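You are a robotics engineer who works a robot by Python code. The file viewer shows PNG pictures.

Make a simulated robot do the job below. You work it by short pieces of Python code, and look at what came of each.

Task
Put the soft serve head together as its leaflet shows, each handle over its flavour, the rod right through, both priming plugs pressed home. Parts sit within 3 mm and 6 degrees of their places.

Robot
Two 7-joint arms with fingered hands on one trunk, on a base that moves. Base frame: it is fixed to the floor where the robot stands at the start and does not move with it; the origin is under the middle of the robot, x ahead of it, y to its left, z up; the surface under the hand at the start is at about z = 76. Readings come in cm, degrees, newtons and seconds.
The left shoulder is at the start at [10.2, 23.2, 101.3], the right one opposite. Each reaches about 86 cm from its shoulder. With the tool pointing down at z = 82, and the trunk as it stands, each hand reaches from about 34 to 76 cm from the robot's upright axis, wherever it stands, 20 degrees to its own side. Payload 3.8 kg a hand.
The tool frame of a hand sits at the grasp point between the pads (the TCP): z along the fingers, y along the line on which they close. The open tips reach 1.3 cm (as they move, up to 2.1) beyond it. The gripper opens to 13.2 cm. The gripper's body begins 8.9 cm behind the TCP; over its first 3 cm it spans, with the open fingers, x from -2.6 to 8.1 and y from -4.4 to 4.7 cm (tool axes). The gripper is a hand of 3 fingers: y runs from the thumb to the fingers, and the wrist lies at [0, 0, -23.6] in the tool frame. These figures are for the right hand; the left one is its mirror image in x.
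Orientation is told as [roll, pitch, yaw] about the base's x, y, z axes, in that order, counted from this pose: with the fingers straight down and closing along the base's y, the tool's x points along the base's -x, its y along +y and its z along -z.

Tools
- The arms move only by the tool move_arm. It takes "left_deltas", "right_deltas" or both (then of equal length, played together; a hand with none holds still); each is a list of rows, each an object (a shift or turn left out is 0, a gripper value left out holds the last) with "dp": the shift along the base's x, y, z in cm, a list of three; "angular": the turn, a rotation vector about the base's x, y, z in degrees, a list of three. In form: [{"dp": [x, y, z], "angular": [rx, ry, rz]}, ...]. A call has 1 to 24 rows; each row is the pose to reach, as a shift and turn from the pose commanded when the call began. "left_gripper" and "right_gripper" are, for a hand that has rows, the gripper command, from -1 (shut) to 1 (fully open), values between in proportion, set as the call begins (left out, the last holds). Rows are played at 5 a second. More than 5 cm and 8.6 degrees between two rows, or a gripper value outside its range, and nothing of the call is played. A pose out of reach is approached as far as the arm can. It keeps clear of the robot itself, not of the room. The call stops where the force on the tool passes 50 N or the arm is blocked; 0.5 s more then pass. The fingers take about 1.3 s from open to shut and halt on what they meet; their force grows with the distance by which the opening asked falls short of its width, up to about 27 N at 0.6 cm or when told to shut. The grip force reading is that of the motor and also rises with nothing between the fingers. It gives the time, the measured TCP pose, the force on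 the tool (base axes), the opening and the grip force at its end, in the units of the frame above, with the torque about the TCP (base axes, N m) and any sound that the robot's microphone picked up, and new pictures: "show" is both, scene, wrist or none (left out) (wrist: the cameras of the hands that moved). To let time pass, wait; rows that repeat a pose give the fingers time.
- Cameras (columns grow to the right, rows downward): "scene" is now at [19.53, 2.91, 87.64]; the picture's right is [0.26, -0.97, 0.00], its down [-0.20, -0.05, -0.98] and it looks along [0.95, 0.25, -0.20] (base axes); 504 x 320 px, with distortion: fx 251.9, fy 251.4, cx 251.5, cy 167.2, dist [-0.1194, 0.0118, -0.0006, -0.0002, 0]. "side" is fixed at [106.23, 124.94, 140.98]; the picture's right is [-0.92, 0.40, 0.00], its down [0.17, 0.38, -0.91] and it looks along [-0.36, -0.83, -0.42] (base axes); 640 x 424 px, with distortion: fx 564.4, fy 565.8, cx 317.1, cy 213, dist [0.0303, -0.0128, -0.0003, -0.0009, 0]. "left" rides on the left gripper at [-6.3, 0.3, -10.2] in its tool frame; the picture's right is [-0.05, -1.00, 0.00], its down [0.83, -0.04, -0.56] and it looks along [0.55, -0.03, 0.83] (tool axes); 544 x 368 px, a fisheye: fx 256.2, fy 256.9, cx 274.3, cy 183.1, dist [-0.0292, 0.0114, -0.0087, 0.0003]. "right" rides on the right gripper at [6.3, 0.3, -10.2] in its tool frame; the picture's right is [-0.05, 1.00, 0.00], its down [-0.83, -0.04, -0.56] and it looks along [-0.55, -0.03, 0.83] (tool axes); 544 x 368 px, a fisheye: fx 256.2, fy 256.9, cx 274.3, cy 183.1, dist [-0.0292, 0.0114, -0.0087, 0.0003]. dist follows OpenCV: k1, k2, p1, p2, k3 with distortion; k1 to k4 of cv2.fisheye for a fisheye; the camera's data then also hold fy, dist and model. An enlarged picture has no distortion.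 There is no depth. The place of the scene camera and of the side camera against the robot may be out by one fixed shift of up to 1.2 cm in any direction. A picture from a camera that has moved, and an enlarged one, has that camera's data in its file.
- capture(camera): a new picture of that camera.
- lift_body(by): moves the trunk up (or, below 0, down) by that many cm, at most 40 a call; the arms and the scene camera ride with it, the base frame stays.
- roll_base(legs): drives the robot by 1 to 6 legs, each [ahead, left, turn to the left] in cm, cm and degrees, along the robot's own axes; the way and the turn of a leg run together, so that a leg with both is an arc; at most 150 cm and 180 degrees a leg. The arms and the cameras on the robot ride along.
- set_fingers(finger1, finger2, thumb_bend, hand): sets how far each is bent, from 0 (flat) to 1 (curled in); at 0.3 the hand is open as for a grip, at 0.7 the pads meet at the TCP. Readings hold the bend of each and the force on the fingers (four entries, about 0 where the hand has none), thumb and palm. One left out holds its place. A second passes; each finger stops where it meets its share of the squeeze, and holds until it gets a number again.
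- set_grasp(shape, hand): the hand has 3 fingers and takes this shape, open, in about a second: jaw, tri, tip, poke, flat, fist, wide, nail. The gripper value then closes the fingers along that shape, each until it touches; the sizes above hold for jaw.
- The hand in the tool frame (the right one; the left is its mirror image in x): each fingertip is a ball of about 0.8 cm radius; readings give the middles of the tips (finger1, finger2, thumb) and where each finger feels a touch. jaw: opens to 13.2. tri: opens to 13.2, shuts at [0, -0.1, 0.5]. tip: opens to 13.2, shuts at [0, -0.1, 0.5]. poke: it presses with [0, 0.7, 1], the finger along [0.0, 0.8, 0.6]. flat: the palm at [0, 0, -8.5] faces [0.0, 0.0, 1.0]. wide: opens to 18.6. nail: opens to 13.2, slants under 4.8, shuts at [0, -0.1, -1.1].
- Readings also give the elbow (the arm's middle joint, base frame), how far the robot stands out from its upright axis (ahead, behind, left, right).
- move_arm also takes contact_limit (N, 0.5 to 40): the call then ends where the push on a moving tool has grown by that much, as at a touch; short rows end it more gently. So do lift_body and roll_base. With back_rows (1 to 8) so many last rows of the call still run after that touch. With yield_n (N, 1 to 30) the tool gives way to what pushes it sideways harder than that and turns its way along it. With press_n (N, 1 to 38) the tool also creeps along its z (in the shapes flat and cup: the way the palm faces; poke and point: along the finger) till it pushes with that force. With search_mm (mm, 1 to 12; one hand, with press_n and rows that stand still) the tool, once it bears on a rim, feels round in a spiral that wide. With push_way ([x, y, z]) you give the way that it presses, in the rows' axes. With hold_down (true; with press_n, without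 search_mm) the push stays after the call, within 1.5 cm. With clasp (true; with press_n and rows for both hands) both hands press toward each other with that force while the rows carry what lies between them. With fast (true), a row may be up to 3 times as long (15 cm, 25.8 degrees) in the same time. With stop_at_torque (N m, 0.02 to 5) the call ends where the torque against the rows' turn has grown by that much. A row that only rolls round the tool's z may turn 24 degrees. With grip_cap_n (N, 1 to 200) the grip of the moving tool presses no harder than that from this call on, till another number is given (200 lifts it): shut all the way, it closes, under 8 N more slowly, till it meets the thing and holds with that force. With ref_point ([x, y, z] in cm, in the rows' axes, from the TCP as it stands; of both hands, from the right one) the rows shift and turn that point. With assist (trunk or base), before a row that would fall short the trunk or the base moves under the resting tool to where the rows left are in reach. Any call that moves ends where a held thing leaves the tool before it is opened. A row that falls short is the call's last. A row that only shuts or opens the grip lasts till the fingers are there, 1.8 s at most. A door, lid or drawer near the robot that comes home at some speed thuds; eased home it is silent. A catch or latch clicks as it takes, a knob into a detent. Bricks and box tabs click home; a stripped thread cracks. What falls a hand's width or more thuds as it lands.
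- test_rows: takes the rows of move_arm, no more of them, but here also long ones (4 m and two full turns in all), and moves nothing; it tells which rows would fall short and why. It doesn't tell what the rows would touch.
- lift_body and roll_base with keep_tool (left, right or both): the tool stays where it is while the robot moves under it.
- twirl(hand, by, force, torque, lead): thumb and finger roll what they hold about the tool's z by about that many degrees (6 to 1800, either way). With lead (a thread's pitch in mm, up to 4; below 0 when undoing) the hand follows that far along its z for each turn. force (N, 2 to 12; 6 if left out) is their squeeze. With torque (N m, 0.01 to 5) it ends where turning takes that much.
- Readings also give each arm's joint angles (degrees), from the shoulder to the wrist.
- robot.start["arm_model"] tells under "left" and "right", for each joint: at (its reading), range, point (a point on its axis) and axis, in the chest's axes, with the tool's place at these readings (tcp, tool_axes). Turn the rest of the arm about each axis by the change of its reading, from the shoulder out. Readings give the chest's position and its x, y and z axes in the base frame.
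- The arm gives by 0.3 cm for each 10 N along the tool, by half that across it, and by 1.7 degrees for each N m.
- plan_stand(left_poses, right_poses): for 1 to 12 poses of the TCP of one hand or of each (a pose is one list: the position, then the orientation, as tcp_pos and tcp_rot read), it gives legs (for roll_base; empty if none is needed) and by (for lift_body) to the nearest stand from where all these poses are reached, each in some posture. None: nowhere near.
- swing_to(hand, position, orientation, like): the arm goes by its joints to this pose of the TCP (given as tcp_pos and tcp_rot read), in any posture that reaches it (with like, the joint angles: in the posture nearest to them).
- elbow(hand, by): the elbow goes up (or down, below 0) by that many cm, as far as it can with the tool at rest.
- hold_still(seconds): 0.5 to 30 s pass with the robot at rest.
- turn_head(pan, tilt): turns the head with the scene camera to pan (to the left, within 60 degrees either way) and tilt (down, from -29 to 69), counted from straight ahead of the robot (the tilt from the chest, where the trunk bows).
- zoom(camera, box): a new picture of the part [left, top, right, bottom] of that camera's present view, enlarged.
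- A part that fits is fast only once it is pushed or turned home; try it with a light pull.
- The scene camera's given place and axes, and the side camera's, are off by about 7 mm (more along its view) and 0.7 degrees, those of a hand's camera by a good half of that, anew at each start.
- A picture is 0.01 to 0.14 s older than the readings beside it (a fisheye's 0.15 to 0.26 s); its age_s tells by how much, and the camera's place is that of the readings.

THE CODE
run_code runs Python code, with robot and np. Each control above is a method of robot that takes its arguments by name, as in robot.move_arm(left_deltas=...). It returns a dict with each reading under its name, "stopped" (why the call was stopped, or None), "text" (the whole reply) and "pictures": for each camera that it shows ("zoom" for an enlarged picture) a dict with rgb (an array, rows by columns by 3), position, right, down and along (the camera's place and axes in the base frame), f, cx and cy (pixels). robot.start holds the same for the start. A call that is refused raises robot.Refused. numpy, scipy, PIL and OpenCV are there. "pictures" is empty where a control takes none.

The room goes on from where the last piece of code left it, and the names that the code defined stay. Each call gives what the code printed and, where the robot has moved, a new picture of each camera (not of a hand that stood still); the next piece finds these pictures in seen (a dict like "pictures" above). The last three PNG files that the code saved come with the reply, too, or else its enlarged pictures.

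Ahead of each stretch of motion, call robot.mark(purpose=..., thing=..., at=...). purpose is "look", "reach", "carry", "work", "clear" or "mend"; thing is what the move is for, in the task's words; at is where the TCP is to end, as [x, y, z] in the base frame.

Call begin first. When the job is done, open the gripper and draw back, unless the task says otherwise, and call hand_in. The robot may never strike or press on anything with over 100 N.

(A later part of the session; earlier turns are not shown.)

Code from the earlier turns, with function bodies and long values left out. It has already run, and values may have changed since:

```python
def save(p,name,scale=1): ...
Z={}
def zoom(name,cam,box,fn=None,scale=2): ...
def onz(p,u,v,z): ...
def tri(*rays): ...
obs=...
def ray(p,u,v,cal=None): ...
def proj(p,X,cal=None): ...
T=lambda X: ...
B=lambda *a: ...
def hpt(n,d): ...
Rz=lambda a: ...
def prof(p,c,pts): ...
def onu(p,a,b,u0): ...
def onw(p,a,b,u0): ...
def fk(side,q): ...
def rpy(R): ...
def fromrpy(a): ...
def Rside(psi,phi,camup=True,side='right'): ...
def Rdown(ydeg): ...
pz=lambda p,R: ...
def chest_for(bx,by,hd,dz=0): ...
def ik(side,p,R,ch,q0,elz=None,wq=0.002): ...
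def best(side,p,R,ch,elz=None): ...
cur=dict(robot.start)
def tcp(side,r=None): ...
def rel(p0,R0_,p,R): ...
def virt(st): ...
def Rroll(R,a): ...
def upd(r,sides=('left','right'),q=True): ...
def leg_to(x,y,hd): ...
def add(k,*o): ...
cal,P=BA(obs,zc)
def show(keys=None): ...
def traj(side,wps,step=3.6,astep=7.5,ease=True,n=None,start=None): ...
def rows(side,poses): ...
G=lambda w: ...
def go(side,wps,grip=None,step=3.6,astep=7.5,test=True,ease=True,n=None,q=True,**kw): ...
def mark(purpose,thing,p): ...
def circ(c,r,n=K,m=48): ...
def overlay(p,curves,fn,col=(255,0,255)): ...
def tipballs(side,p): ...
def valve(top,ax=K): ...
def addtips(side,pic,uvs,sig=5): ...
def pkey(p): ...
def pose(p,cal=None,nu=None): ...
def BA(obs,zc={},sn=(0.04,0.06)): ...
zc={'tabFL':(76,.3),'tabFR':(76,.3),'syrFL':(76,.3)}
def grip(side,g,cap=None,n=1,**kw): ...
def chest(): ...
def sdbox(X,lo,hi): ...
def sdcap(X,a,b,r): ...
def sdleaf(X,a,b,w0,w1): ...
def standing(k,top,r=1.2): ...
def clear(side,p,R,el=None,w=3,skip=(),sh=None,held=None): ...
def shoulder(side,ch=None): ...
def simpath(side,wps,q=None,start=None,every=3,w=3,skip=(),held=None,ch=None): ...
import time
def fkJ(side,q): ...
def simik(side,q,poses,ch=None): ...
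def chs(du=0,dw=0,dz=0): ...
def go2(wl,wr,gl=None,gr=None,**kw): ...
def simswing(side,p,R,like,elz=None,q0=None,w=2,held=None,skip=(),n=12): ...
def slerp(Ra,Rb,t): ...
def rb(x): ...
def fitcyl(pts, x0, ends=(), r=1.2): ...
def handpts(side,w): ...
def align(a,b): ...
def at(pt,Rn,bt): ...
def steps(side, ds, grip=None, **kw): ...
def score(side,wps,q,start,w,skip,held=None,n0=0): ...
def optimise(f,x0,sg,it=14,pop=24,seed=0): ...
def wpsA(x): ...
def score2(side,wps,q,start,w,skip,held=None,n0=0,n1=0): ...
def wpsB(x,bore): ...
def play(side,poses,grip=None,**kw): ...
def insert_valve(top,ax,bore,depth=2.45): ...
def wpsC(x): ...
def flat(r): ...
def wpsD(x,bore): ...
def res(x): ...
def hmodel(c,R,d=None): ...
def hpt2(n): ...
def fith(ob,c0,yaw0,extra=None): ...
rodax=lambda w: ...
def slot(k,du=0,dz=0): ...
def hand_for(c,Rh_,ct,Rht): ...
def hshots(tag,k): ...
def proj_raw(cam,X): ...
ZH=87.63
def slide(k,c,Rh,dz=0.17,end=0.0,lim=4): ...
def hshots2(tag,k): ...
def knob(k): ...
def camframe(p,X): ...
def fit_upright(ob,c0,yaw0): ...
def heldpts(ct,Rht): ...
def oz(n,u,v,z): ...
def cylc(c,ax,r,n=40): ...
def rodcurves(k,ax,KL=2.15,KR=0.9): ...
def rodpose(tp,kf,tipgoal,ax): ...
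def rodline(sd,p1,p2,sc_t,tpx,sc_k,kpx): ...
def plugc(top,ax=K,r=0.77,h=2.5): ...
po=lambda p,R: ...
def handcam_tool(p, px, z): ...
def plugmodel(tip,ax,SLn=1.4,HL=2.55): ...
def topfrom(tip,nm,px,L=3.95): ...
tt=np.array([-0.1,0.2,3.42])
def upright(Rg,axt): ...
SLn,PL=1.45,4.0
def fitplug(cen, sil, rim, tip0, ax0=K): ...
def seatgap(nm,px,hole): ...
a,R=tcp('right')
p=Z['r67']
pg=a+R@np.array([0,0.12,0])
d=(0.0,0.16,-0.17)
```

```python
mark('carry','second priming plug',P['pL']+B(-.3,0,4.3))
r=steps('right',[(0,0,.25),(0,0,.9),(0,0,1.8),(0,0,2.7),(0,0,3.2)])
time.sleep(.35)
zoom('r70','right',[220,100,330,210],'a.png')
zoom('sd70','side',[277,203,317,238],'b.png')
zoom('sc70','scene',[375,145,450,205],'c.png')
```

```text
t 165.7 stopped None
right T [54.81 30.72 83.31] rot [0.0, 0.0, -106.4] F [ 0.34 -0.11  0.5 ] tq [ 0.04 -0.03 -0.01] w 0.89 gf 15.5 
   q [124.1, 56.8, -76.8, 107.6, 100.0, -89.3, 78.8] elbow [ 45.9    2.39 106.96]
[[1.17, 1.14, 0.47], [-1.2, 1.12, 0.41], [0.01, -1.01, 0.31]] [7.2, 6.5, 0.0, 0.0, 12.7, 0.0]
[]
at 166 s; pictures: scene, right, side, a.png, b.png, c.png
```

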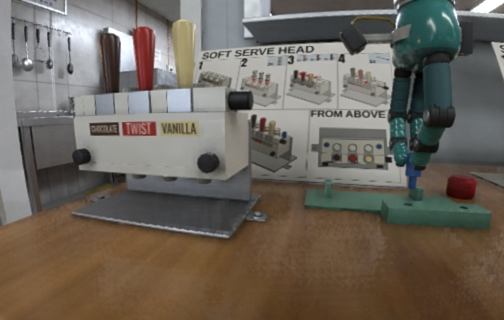

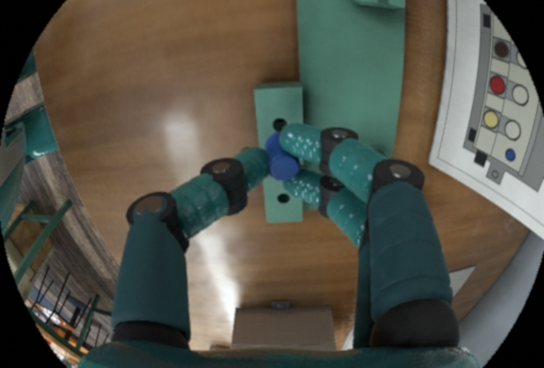

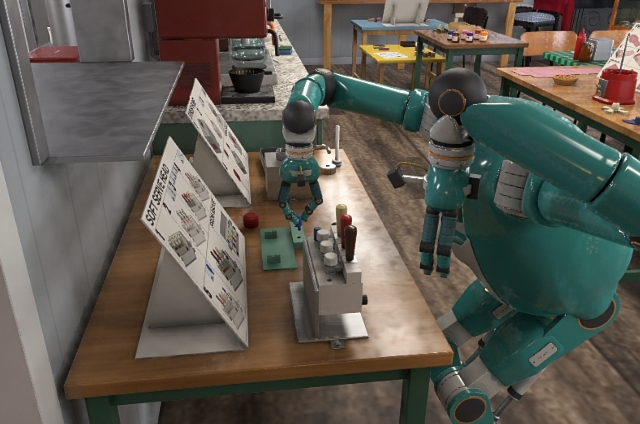

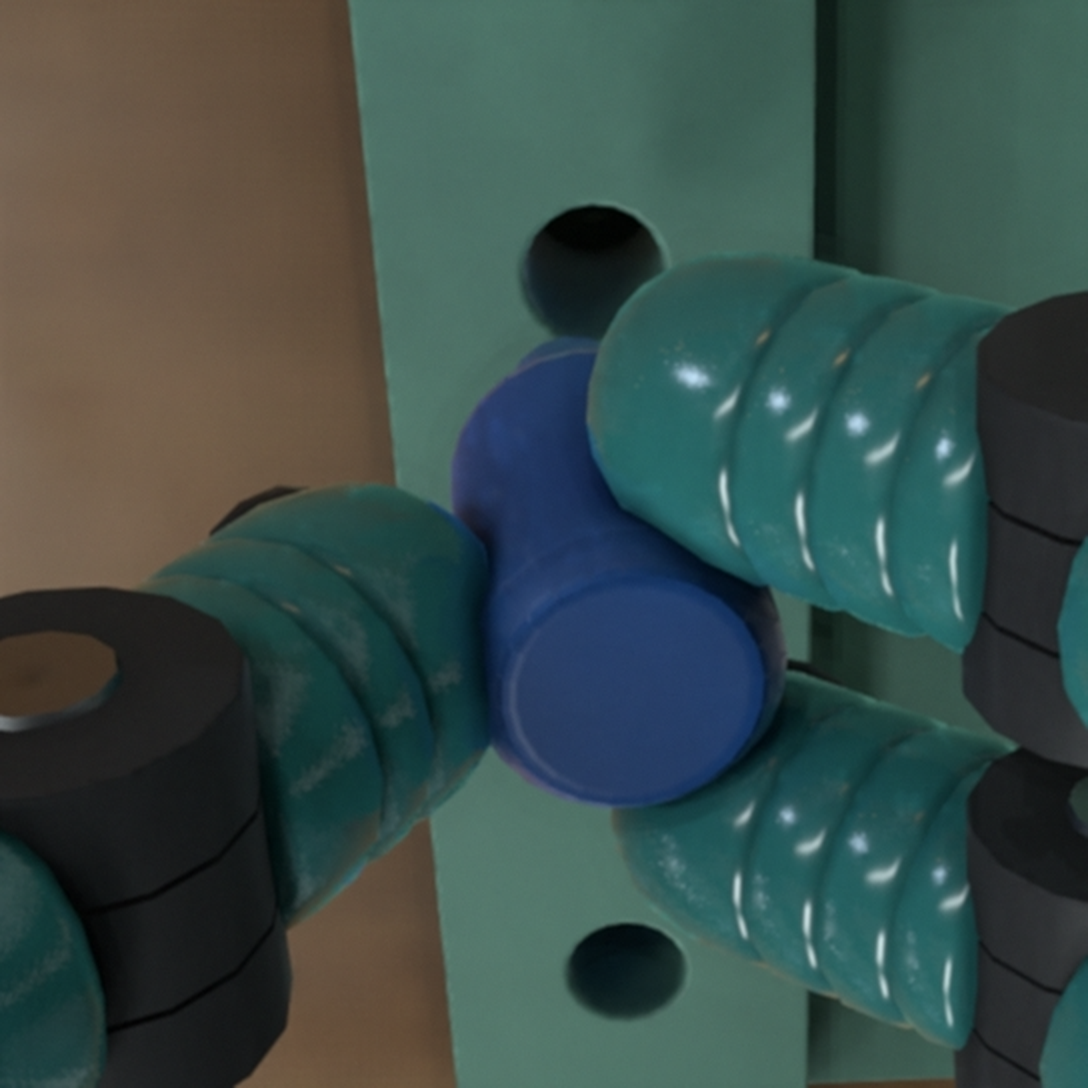

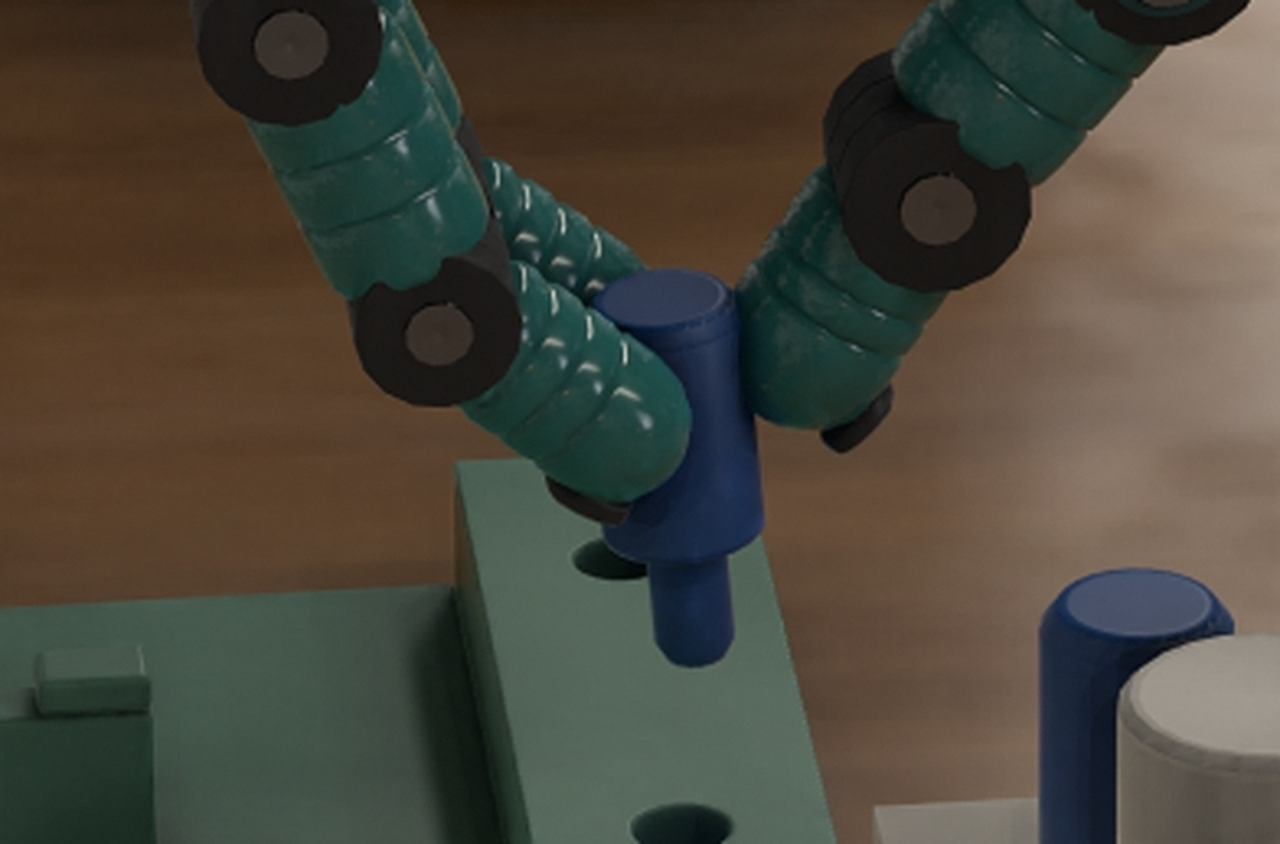

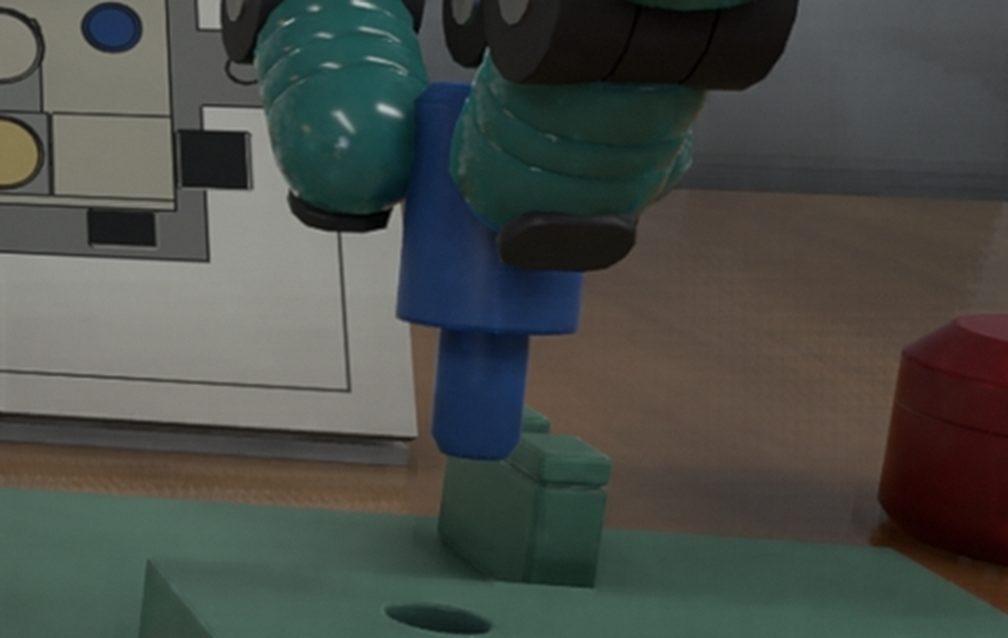

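```python
a,R=tcp('right')
tipp,ax=fitplug([('r70',637,688,PL),('sd70',663,298,PL)],
  [('sd70',603,520,.79),('sd70',763,515,.79),('sd70',749,400,.79),('sd70',649,570,.4),('sd70',654,630,.4),('sd70',728,560,.4),('sd70',734,625,.4),('sc70',398,305,.79),('sc70',415,120,.79),('sc70',579,315,.79),('sc70',433,425,.4),('sc70',523,430,.4),('sc70',439,340,.4),('sc70',529,342,.4)],
  [('r70',453,470,SLn,.79),('r70',475,412,SLn,.79),('r70',540,360,SLn,.79),('sd70',695,667,0,.28),('sc70',478,460,0,.28),('sd70',685,563,SLn,.79),('sc70',490,333,SLn,.79)],a+R@tt)
tt=R.T@(tipp-a);axt=R.T@ax;print(tt,axt)
print({k:cur[k] for k in cur if k.startswith(('chest','robot'))})
```

```text
res [-0.1 -0.1  0.   0.2 -0.3  0.3 -0.1 -0.1 -0.4 -0.2 -0.  -0.1 -0.1 -0.  -0.4 -0.1 -0.  -0.1  0.  -0.2  0.1 -0.  -0.  -0.3 -0.3 -0.1 -0.3] {'r70': [-0.0, 0.02, -0.01], 'sc70': [-0.0, -0.0, -0.01], 'sd70': [0.01, -0.02, 0.02]}
tip [54.98 30.57 79.65] tilt(u,w) deg [4.9 1.1]
[-0.15  0.18  3.66] [ 0.02  0.08 -1.  ]
{'robot x, y, heading': [17.1, 35.53, -16.1], 'chest position': [22.34, 33.85, 100.7], 'chest axes': [[0.813, -0.2335, -0.5334], [0.2761, 0.9611, 0.0], [0.5127, -0.1473, 0.8458]]}
at 166 s; pictures: none, as the robot has not moved
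```

```python
axc=np.array([0.01,0.072,-1.]);axc/=np.linalg.norm(axc)
Rt=upright(Rdown(-2.5),axc);pt=P['pL'].copy();pt[2]=ZH+0.8;pt=pt-Rt@tt;print(T(pt),rpy(Rt))
held=np.array([np.r_[tt+axt*h,r] for h,r in[(.3,.4),(1,.4),(2.2,.8),(3.2,.8)]])
p1=B(58.3,32.8,93.6)
q,st=simpath('right',[(p1,Rt)],w=.6,held=held)
C,CA=chest();ch2=(C+B(0,10,0),CA)
wps2=[(B(58.4,52,93.8),Rt),(B(58.3,62.5,93.8),Rt),(B(56.3,65.9,93.2),Rt),(pt,Rt)]
q2,st2=simpath('right',wps2+[(pt-[0,0,2.3],Rt)],q=q,start=(p1+B(0,10,0),Rt),w=.6,held=held,ch=ch2,every=2)
mark('carry','second priming plug',pt)
r=go('right',[(p1,Rt)],step=3)
r=upd(robot.roll_base(legs=[[0,10,0]]));print(r['text'])
time.sleep(.35)
zoom('r71','right',[100,0,290,130],'a.png')
```

```text
[53.26 66.09 92.07] [   4.11    0.57 -108.28]
0 [55. 31. 85.] [126.  57. -76. 107. 101. -90.  79.] 0.0 el [ 46.   3. 108.] [('plugs', 0.7), ('table', 5.0)]
3 [58. 33. 93.] [133.  54. -73.  97. 104. -96.  77.] 0.0 el [ 46.   5. 111.] [('prop', 7.0), ('plugs', 8.5)]
4 [58. 33. 94.] [134.  53. -73.  96. 104. -97.  76.] 0.0 el [ 46.   5. 112.] [('prop', 6.6), ('plugs', 9.7)]
0 [58. 45. 94.] [135.  50. -73.  94. 104. -97.  77.] 0.0 el [ 46.  17. 112.] [('body', 5.4), ('pR', 6.2)]
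2 [58. 51. 94.] [138.  39. -74.  84. 104. -97.  79.] 0.0 el [ 47.  23. 112.] [('kV', 3.1), ('body', 3.3)]
4 [58. 58. 94.] [140.  27. -75.  72. 103. -97.  79.] 0.0 el [ 47.  30. 112.] [('kT', 2.6), ('body', 3.3)]
6 [58. 65. 94.] [143.  15. -76.  57. 103. -97.  76.] 0.0 el [ 45.  37. 112.] [('kC', 2.2), ('body', 2.6)]
8 [53. 66. 91.] [142.  15. -76.  67. 103. -94.  86.] 0.0 el [ 46.  37. 111.] [('body', -0.3), ('vC', 0.5)]
9 [53. 66. 90.] [141.  15. -77.  69. 102. -93.  87.] 0.0 el [ 46.  37. 111.] [('body', -1.7), ('lug4', -0.2)]
t 167.0 stopped None
right T [58.3  32.75 93.53] rot [3.7, 0.5, -108.1] F [0.29 0.08 0.  ] tq [-0.01  0.01  0.  ] w 0.85 gf 13.3 
   q [134.6, 52.7, -73.2, 94.8, 104.9, -97.8, 75.7] elbow [ 45.72   5.54 111.87]
["right joints allow a turn about the tool's z of: [100.0, -250.0]"]
t 168.8 stopped None
left T [39.91 91.32 99.34] rot [0.0, 0.1, -45.8] F [ 0.33  0.3  -0.4 ] tq [ 0.   -0.04  0.01] w 3.27 gf 0.1 
   q [132.3, 122.6, -67.0, 118.3, -60.8, 114.1, -87.5] elbow [ 16.34 103.47 109.7 ]
right T [58.33 43.   93.72] rot [3.8, 0.5, -108.1] F [-0.36 -0.21 -0.1 ] tq [ 0.01 -0.02  0.  ] w 0.85 gf 13.1 
   q [134.6, 52.8, -73.2, 94.9, 104.8, -97.7, 75.7] elbow [ 45.84  15.55 111.35]
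t: 168.8
left_tcp_pos: [63.27, 77.0, 99.34]
left_tcp_rot: [0.0, 0.1, -45.8]
left_wrist_force: [0.4, 0.2, -0.4]
left_torque: [-0.01, -0.04, 0.01]
left_grip_width: 3.27
left_gripper_force: 0.1
left_shape: tip
left_bend: [0.6, 0.61, 0.6]
left_finger forces: [0.0, 0.0, 0.0, 0.1, 0.0, 0.0]
left_fingertips: [[-1.23, 2.53, 0.61], [1.21, 2.24, 0.51], [0.1, -2.43, 0.3]]
left_joint angles: [132.3, 122.6, -67.0, 118.3, -60.8, 114.1, -87.5]
left_elbow: [43.9, 95.11, 109.7]
right_tcp_pos: [67.83, 25.49, 93.72]
right_tcp_rot: [3.8, 0.5, -108.1]
right_wrist_force: [-0.4, -0.1, -0.1]
right_torque: [0.0, -0.02, 0.0]
right_grip_width: 0.85
right_gripper_force: 13.1
right_shape: jaw
right_bend: [0.68, 0.69, 0.68]
right_finger forces: [6.9, 6.4, 0.0, 0.1, 11.1, 0.0]
right_fingertips: [[1.17, 1.14, 0.47], [-1.2, 1.12, 0.41], [0.01, -1.01, 0.31]]
right_touch: [[0.71, 0.76, 0.56], [-0.71, 0.78, 0.42], [-0.04, -0.41, 0.4]]
right_joint angles: [134.6, 52.8, -73.2, 94.9, 104.8, -97.7, 75.7]
right_elbow: [48.34, 2.48, 111.35]
trunk travel left (down, up): [-30.4, 17.8]
robot x, y, heading: [19.88, 45.3, -15.9]
stands out: [56.7, 28.9, 61.9, 39.2]
chest position: [25.01, 43.43, 100.48]
chest axes: [[0.8125, -0.2335, -0.5342], [0.276, 0.9612, -0.0003], [0.5135, -0.1472, 0.8454]]
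head pan, tilt: [14.9, 11.8]
at 169 s; pictures: scene, right, left, side, a.png
```

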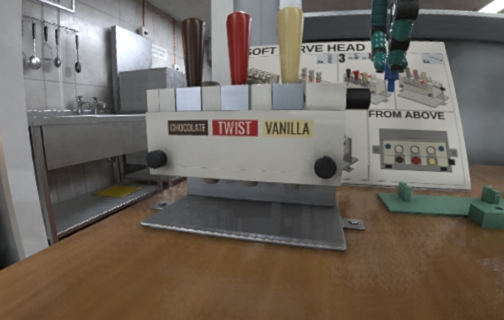

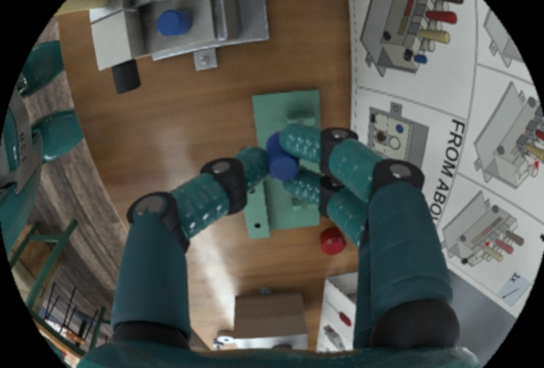

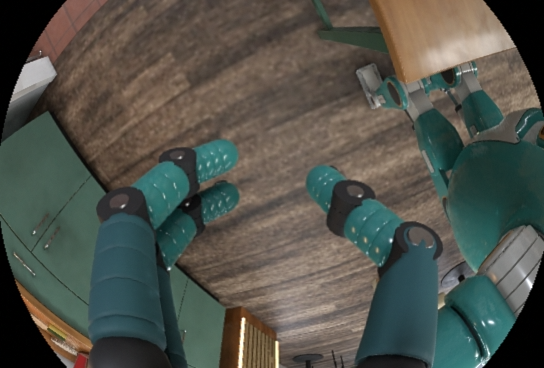

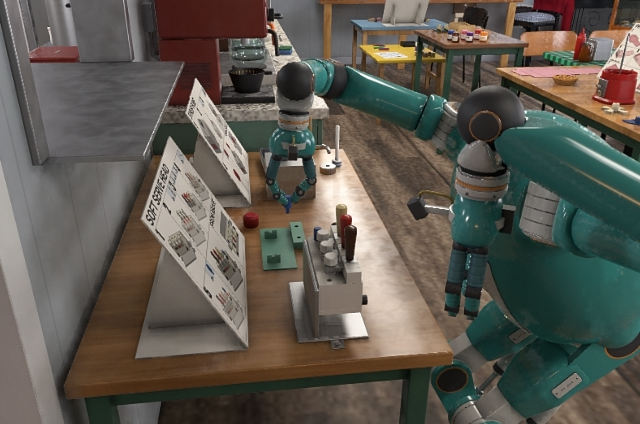

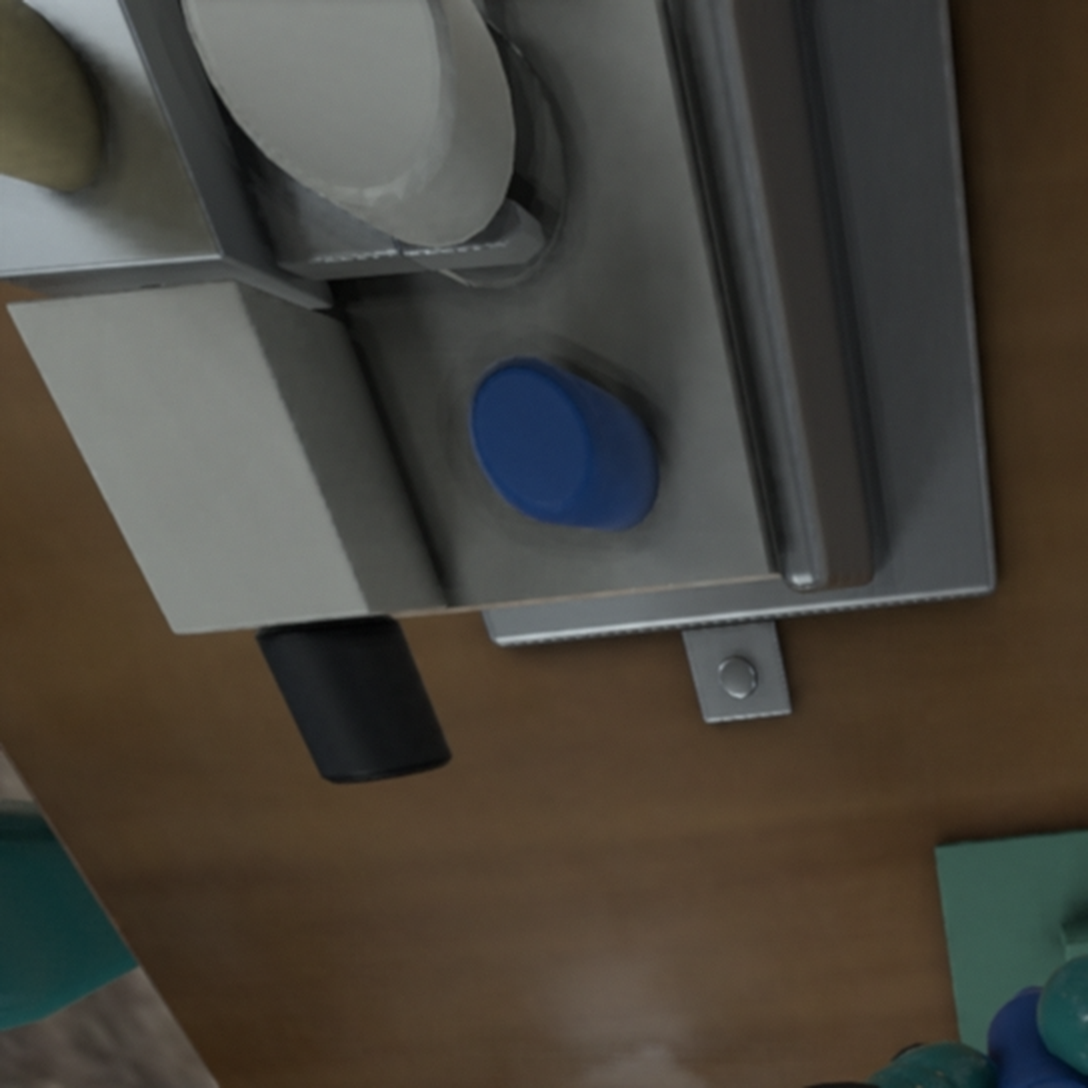

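```python
zoom('r71b','right',[108,48,148,80],'a.png')
zoom('sd71','side',[270,185,310,220],'b.png')
zoom('sc71','scene',[335,50,425,115],'c.png')
zoom('r71c','right',[220,100,330,210])
```

```text
at 169 s; pictures: a.png, b.png, c.png
```

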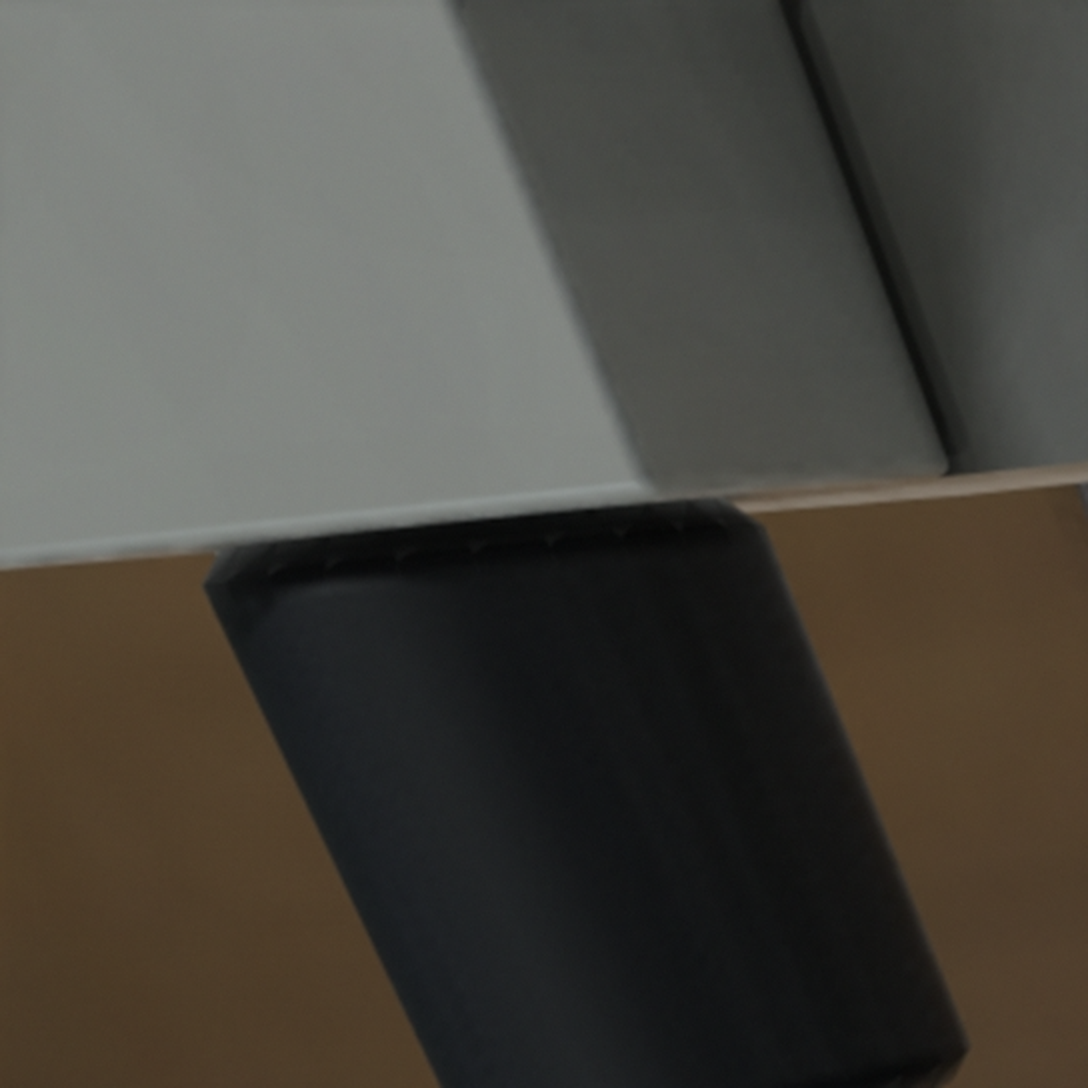

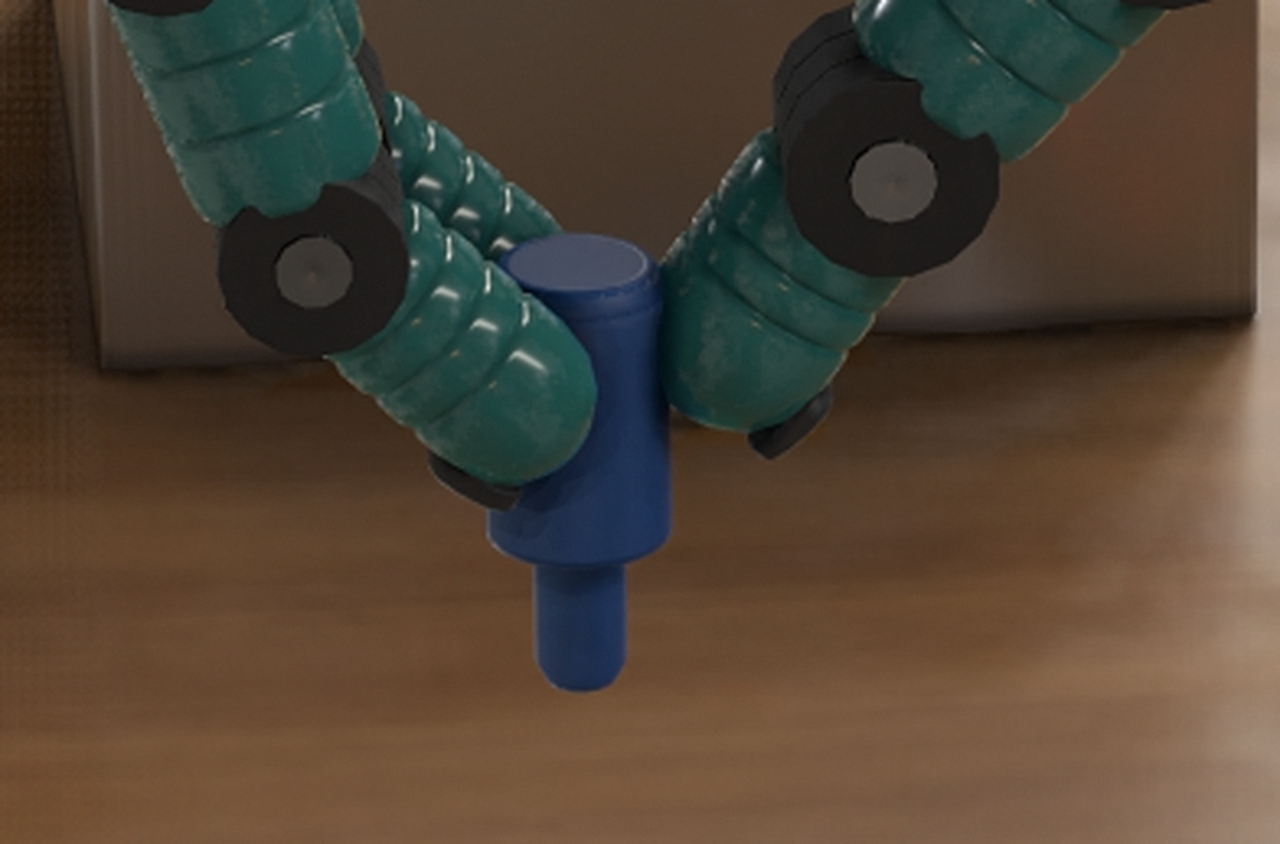

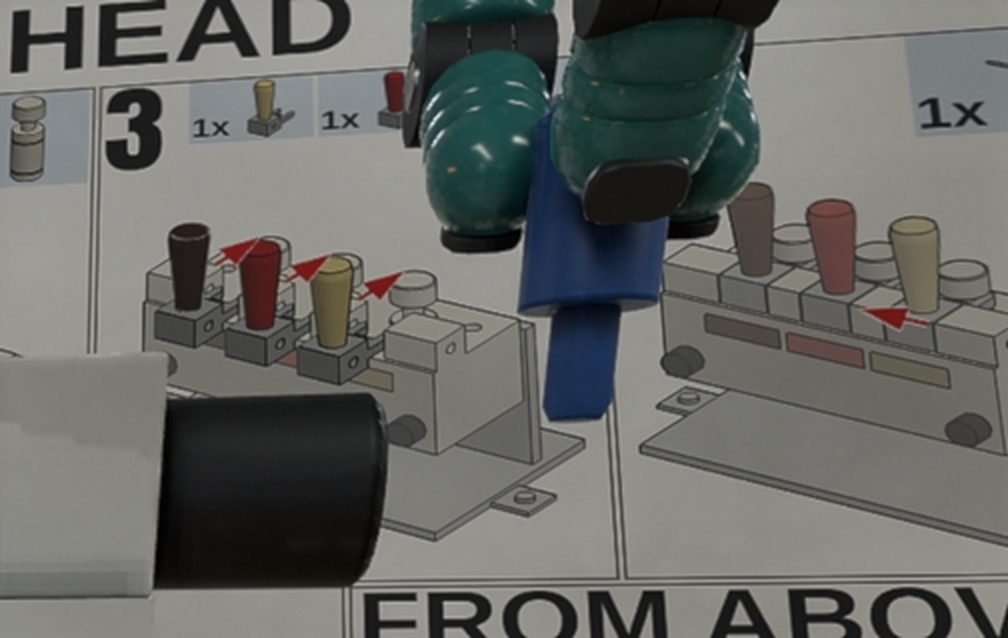

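```python
add('lugTRF',('sc71',168,353),('r71',175,634));add('lugTRR',('r71',368,614));add('lug1TLF',('r71',7,304));add('lug1TLR',('r71',236,282))
BA(obs,zc)
a,R=tcp('right')
tipp,ax=fitplug([('sd71',578,263,PL)],
  [('sd71',487,520,.79),('sd71',671,510,.79),('sd71',666,420,.79),('sd71',533,575,.4),('sd71',534,655,.4),('sd71',625,575,.4),('sd71',627,650,.4),('sc71',519,295,.79),('sc71',535,140,.79),('sc71',659,292,.79),('sc71',666,222,.79),('sc71',543,398,.4),('sc71',612,395,.4),('sc71',553,318,.4),('sc71',621,315,.4)],
  [('sd71',581,692,0,.28),('sd71',578,566,SLn,.79)],a+R@tt)
print(R.T@(tipp-a),R.T@ax,tt,axt)
tt=(tt+R.T@(tipp-a))/2
pt=P['pL'].copy();pt[2]=ZH+0.7;pt=pt-R@tt+B(0.05,0.05,0);print(T(pt),T(P['pL']))
wps2=[(B(58.4,52,93.8),R),(B(58.3,62.5,93.8),R),(B(56.3,65.9,93.2),R),(pt,R)]
mark('carry','second priming plug',pt)
r=go('right',wps2,step=2.8)
time.sleep(.35)
print(cur['right_fingertips'],cur['right_finger forces'])
zoom('r72','right',[200,50,350,200],'a.png')
zoom('sd72','side',[313,235,358,280],'b.png')
zoom('sc72','scene',[150,30,250,118],'c.png')
```

```text
{'scene': array([0.25, 0.92, 0.46, 0.47, 0.41, 0.2 ]), 'side': array([ 0.31,  0.66,  0.03, -0.45,  0.42, -0.1 ]), 'left': array([ 0.05, -0.46,  0.04,  0.11,  0.04,  0.07]), 'right': array([ 0.18,  0.34, -0.06, -0.19, -0.65, -0.13])} rms 0.55
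res [ 0.  -0.3  0.5 -0.   0.  -0.4 -0.  -0.  -0.1  0.1  0.  -0.1 -0.  -0.1 -0.  -0.1 -0.3 -0.1 -0.2 -0.1] {'sc71': [0.0, 0.0, 0.0], 'sd71': [-0.0, -0.0, -0.0]}
tip [58.79 42.88 90.11] tilt(u,w) deg [-0.5  0.5]
[-0.13  0.23  3.64] [ 0.02  0.06 -1.  ] [-0.15  0.18  3.66] [ 0.02  0.08 -1.  ]
[53.3  66.13 91.96] [53.69 65.96 87.62]
t 171.5 stopped None
right T [53.33 66.22 92.09] rot [3.9, 0.5, -108.1] F [ 0.27 -0.23 -0.4 ] tq [ 0.01 -0.01  0.  ] w 0.85 gf 13.5 
   q [142.8, 14.8, -75.2, 65.7, 103.1, -95.4, 85.0] elbow [ 45.35  37.11 111.55]
["right joints allow a turn about the tool's z of: [90.0, -250.0]"]
[[1.17, 1.14, 0.47], [-1.2, 1.12, 0.41], [0.01, -1.01, 0.31]] [6.7, 6.4, 0.0, 0.1, 10.7, 0.0]
at 171 s; pictures: scene, right, side, a.png, b.png, c.png
```

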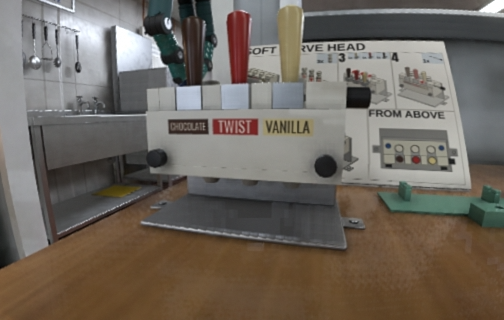

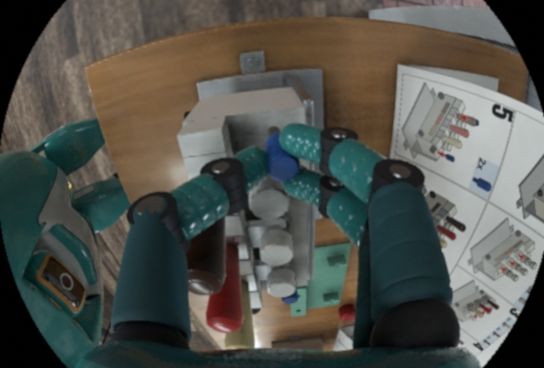

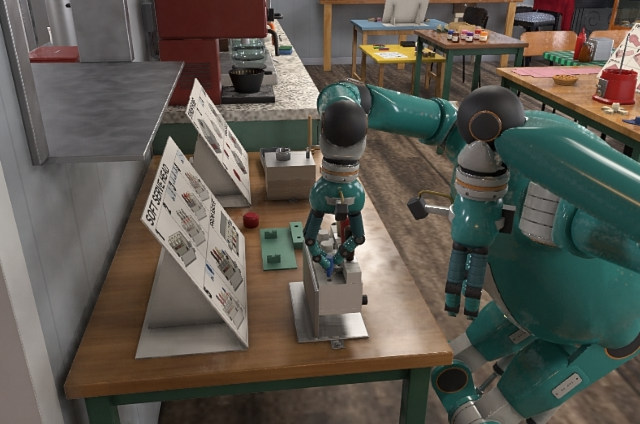

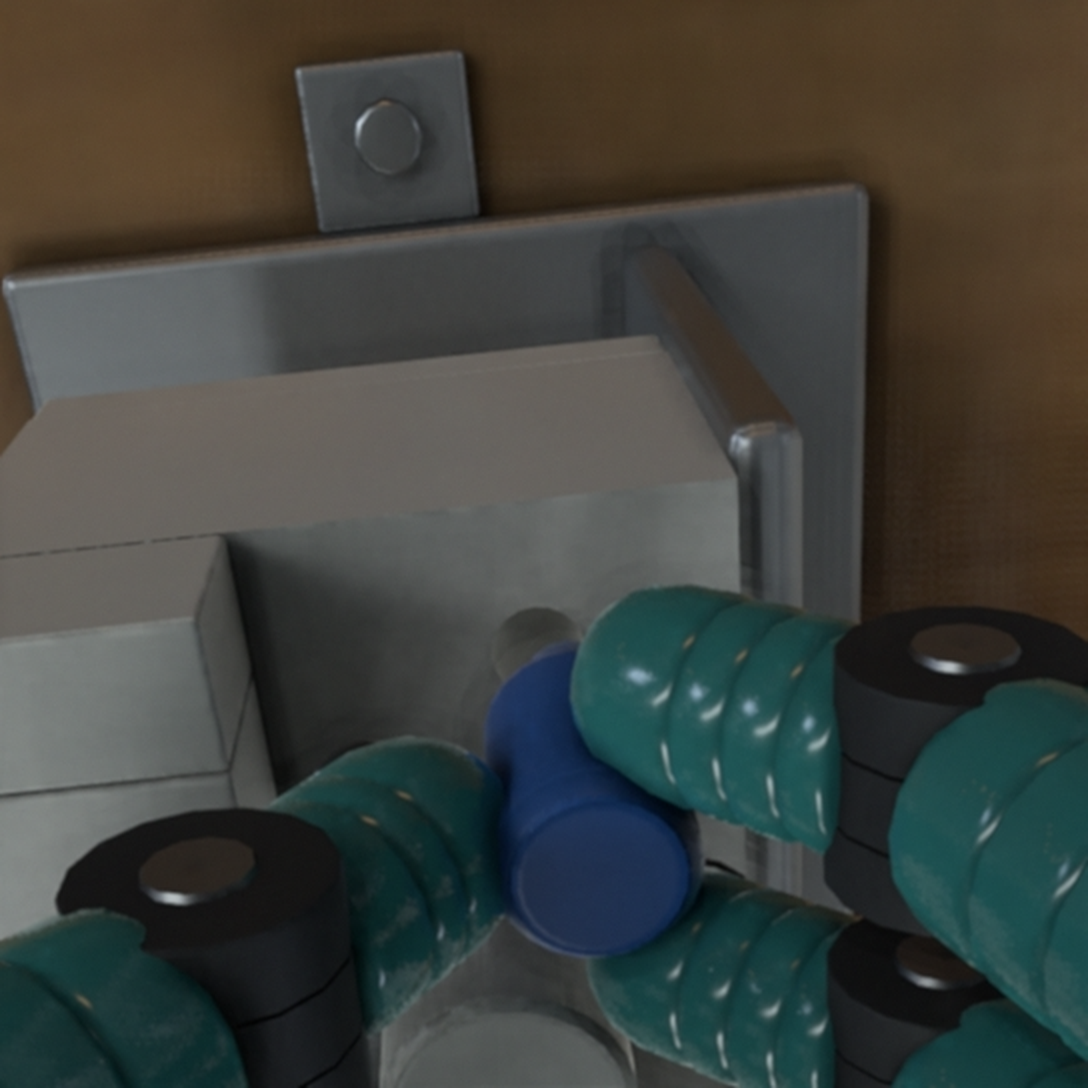

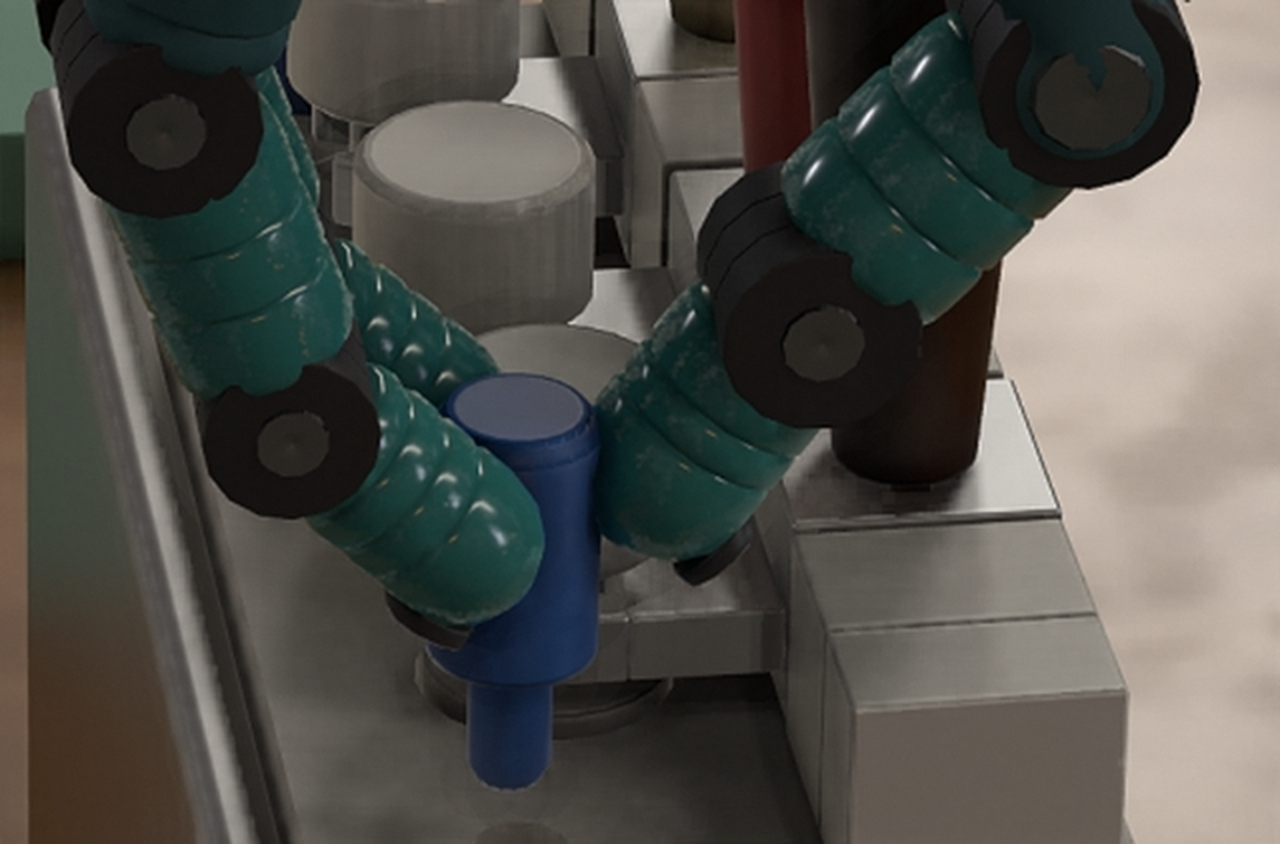

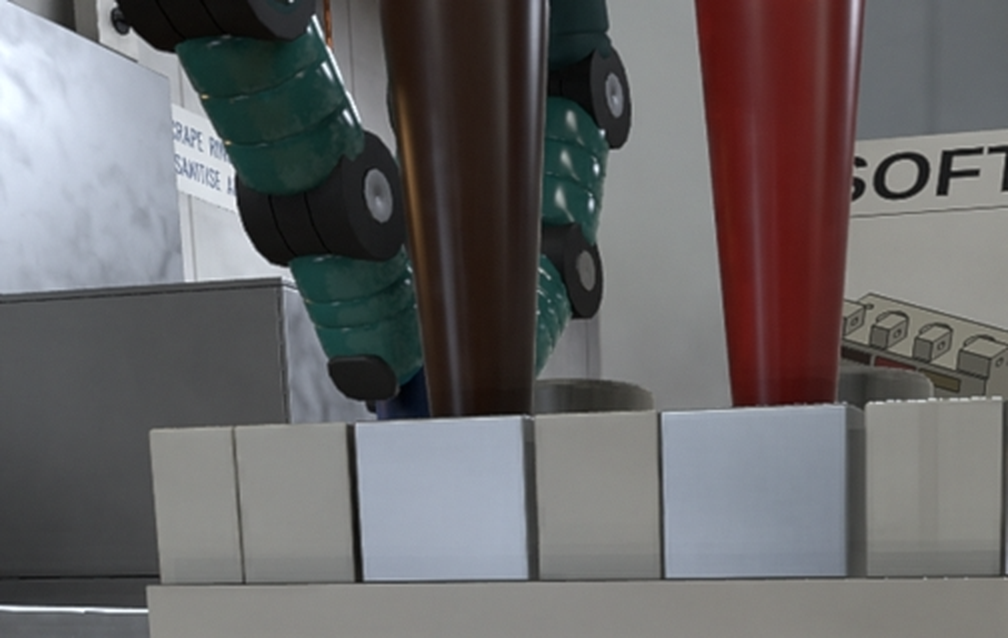

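```python
zoom('sd72b','side',[313,252,363,287],'b.png')
```

```text
at 171 s; pictures: b.png
```

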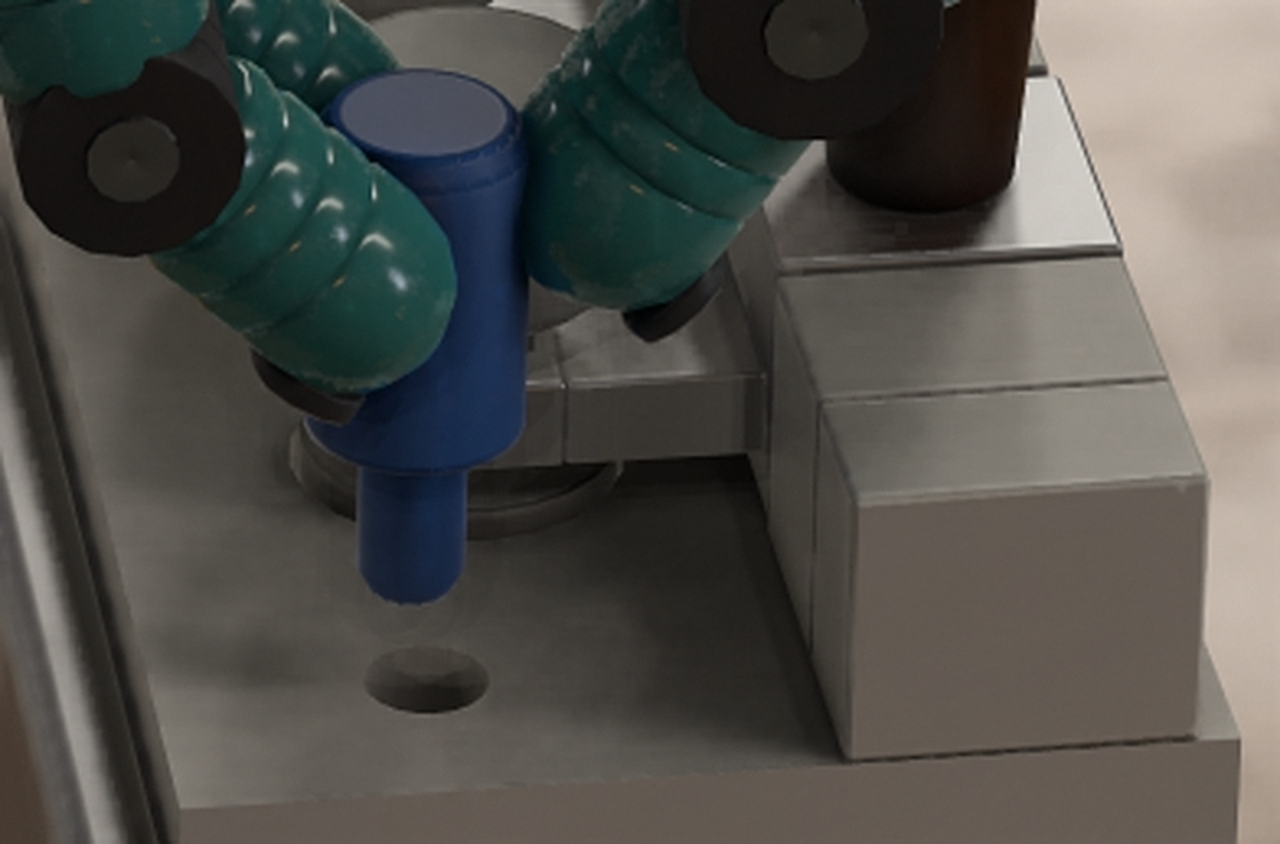

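```python
add('pL',('r72',541,652),('sd72b',426,679));add('lug4TLR',('r72',193,619),('sd72b',858,500));add('lug4TLF',('sd72b',1206,477),('sc72',150,430));add('lug4TRF',('sc72',346,424),('sd72b',1122,257));add('lug4TRR',('sd72b',779,276));add('lug3TLF',('sc72',535,415));add('lug3TRF',('sc72',654,411))
BA(obs,zc);print(T(P['pL']))
a,R=tcp('right')
tipp,ax=fitplug([('r72',603,881,PL),('sd72b',423,113,PL)],
  [('sd72b',306,420,.79),('sd72b',525,410,.79),('sd72b',528,300,.79),('sd72b',357,480,.4),('sd72b',358,560,.4),('sd72b',468,480,.4),('sd72b',466,560,.4),('sc72',378,410,.79)],
  [('r72',486,735,SLn,.79),('r72',505,682,SLn,.79),('r72',545,655,SLn,.79),('sd72b',411,604,0,.28),('sd72b',415,472,SLn,.79)],a+R@tt)
print('offset from hole',T(tipp-P['pL']),'by hand pose',T(a+R@tt-P['pL']))
overlay(Z['sc72'],plugmodel(tipp,ax,1.45),'a.png');overlay(Z['sd72b'],plugmodel(tipp,ax,1.45)+[circ(P['pL'],.45)],'b.png');overlay(Z['r72'],plugmodel(tipp,ax,1.45)+[circ(P['pL'],.45)],'c.png')
```

```text
{'scene': array([0.25, 0.92, 0.45, 0.48, 0.41, 0.21]), 'side': array([ 0.31,  0.63,  0.04, -0.46,  0.42, -0.09]), 'left': array([ 0.06, -0.45,  0.05,  0.11,  0.04,  0.06]), 'right': array([ 0.17,  0.34, -0.06, -0.19, -0.65, -0.13])} rms 0.55
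[53.69 65.95 87.63]
res [-0.   0.2 -0.1  0.  -0.2  0.3 -0.1 -0.  -0.   0.  -0.1 -0.1 -0.1 -0.  -0.1  0.1  0.1 -0.1 -0.1] {'r72': [0.03, -0.0, 0.01], 'sc72': [0.0, -0.0, 0.0], 'sd72b': [-0.04, 0.01, -0.01]}
tip [53.85 66.04 88.49] tilt(u,w) deg [-0.1  1.6]
offset from hole [0.16 0.09 0.86] by hand pose [0.09 0.15 0.83]
at 171 s; pictures: a.png, b.png, c.png
```

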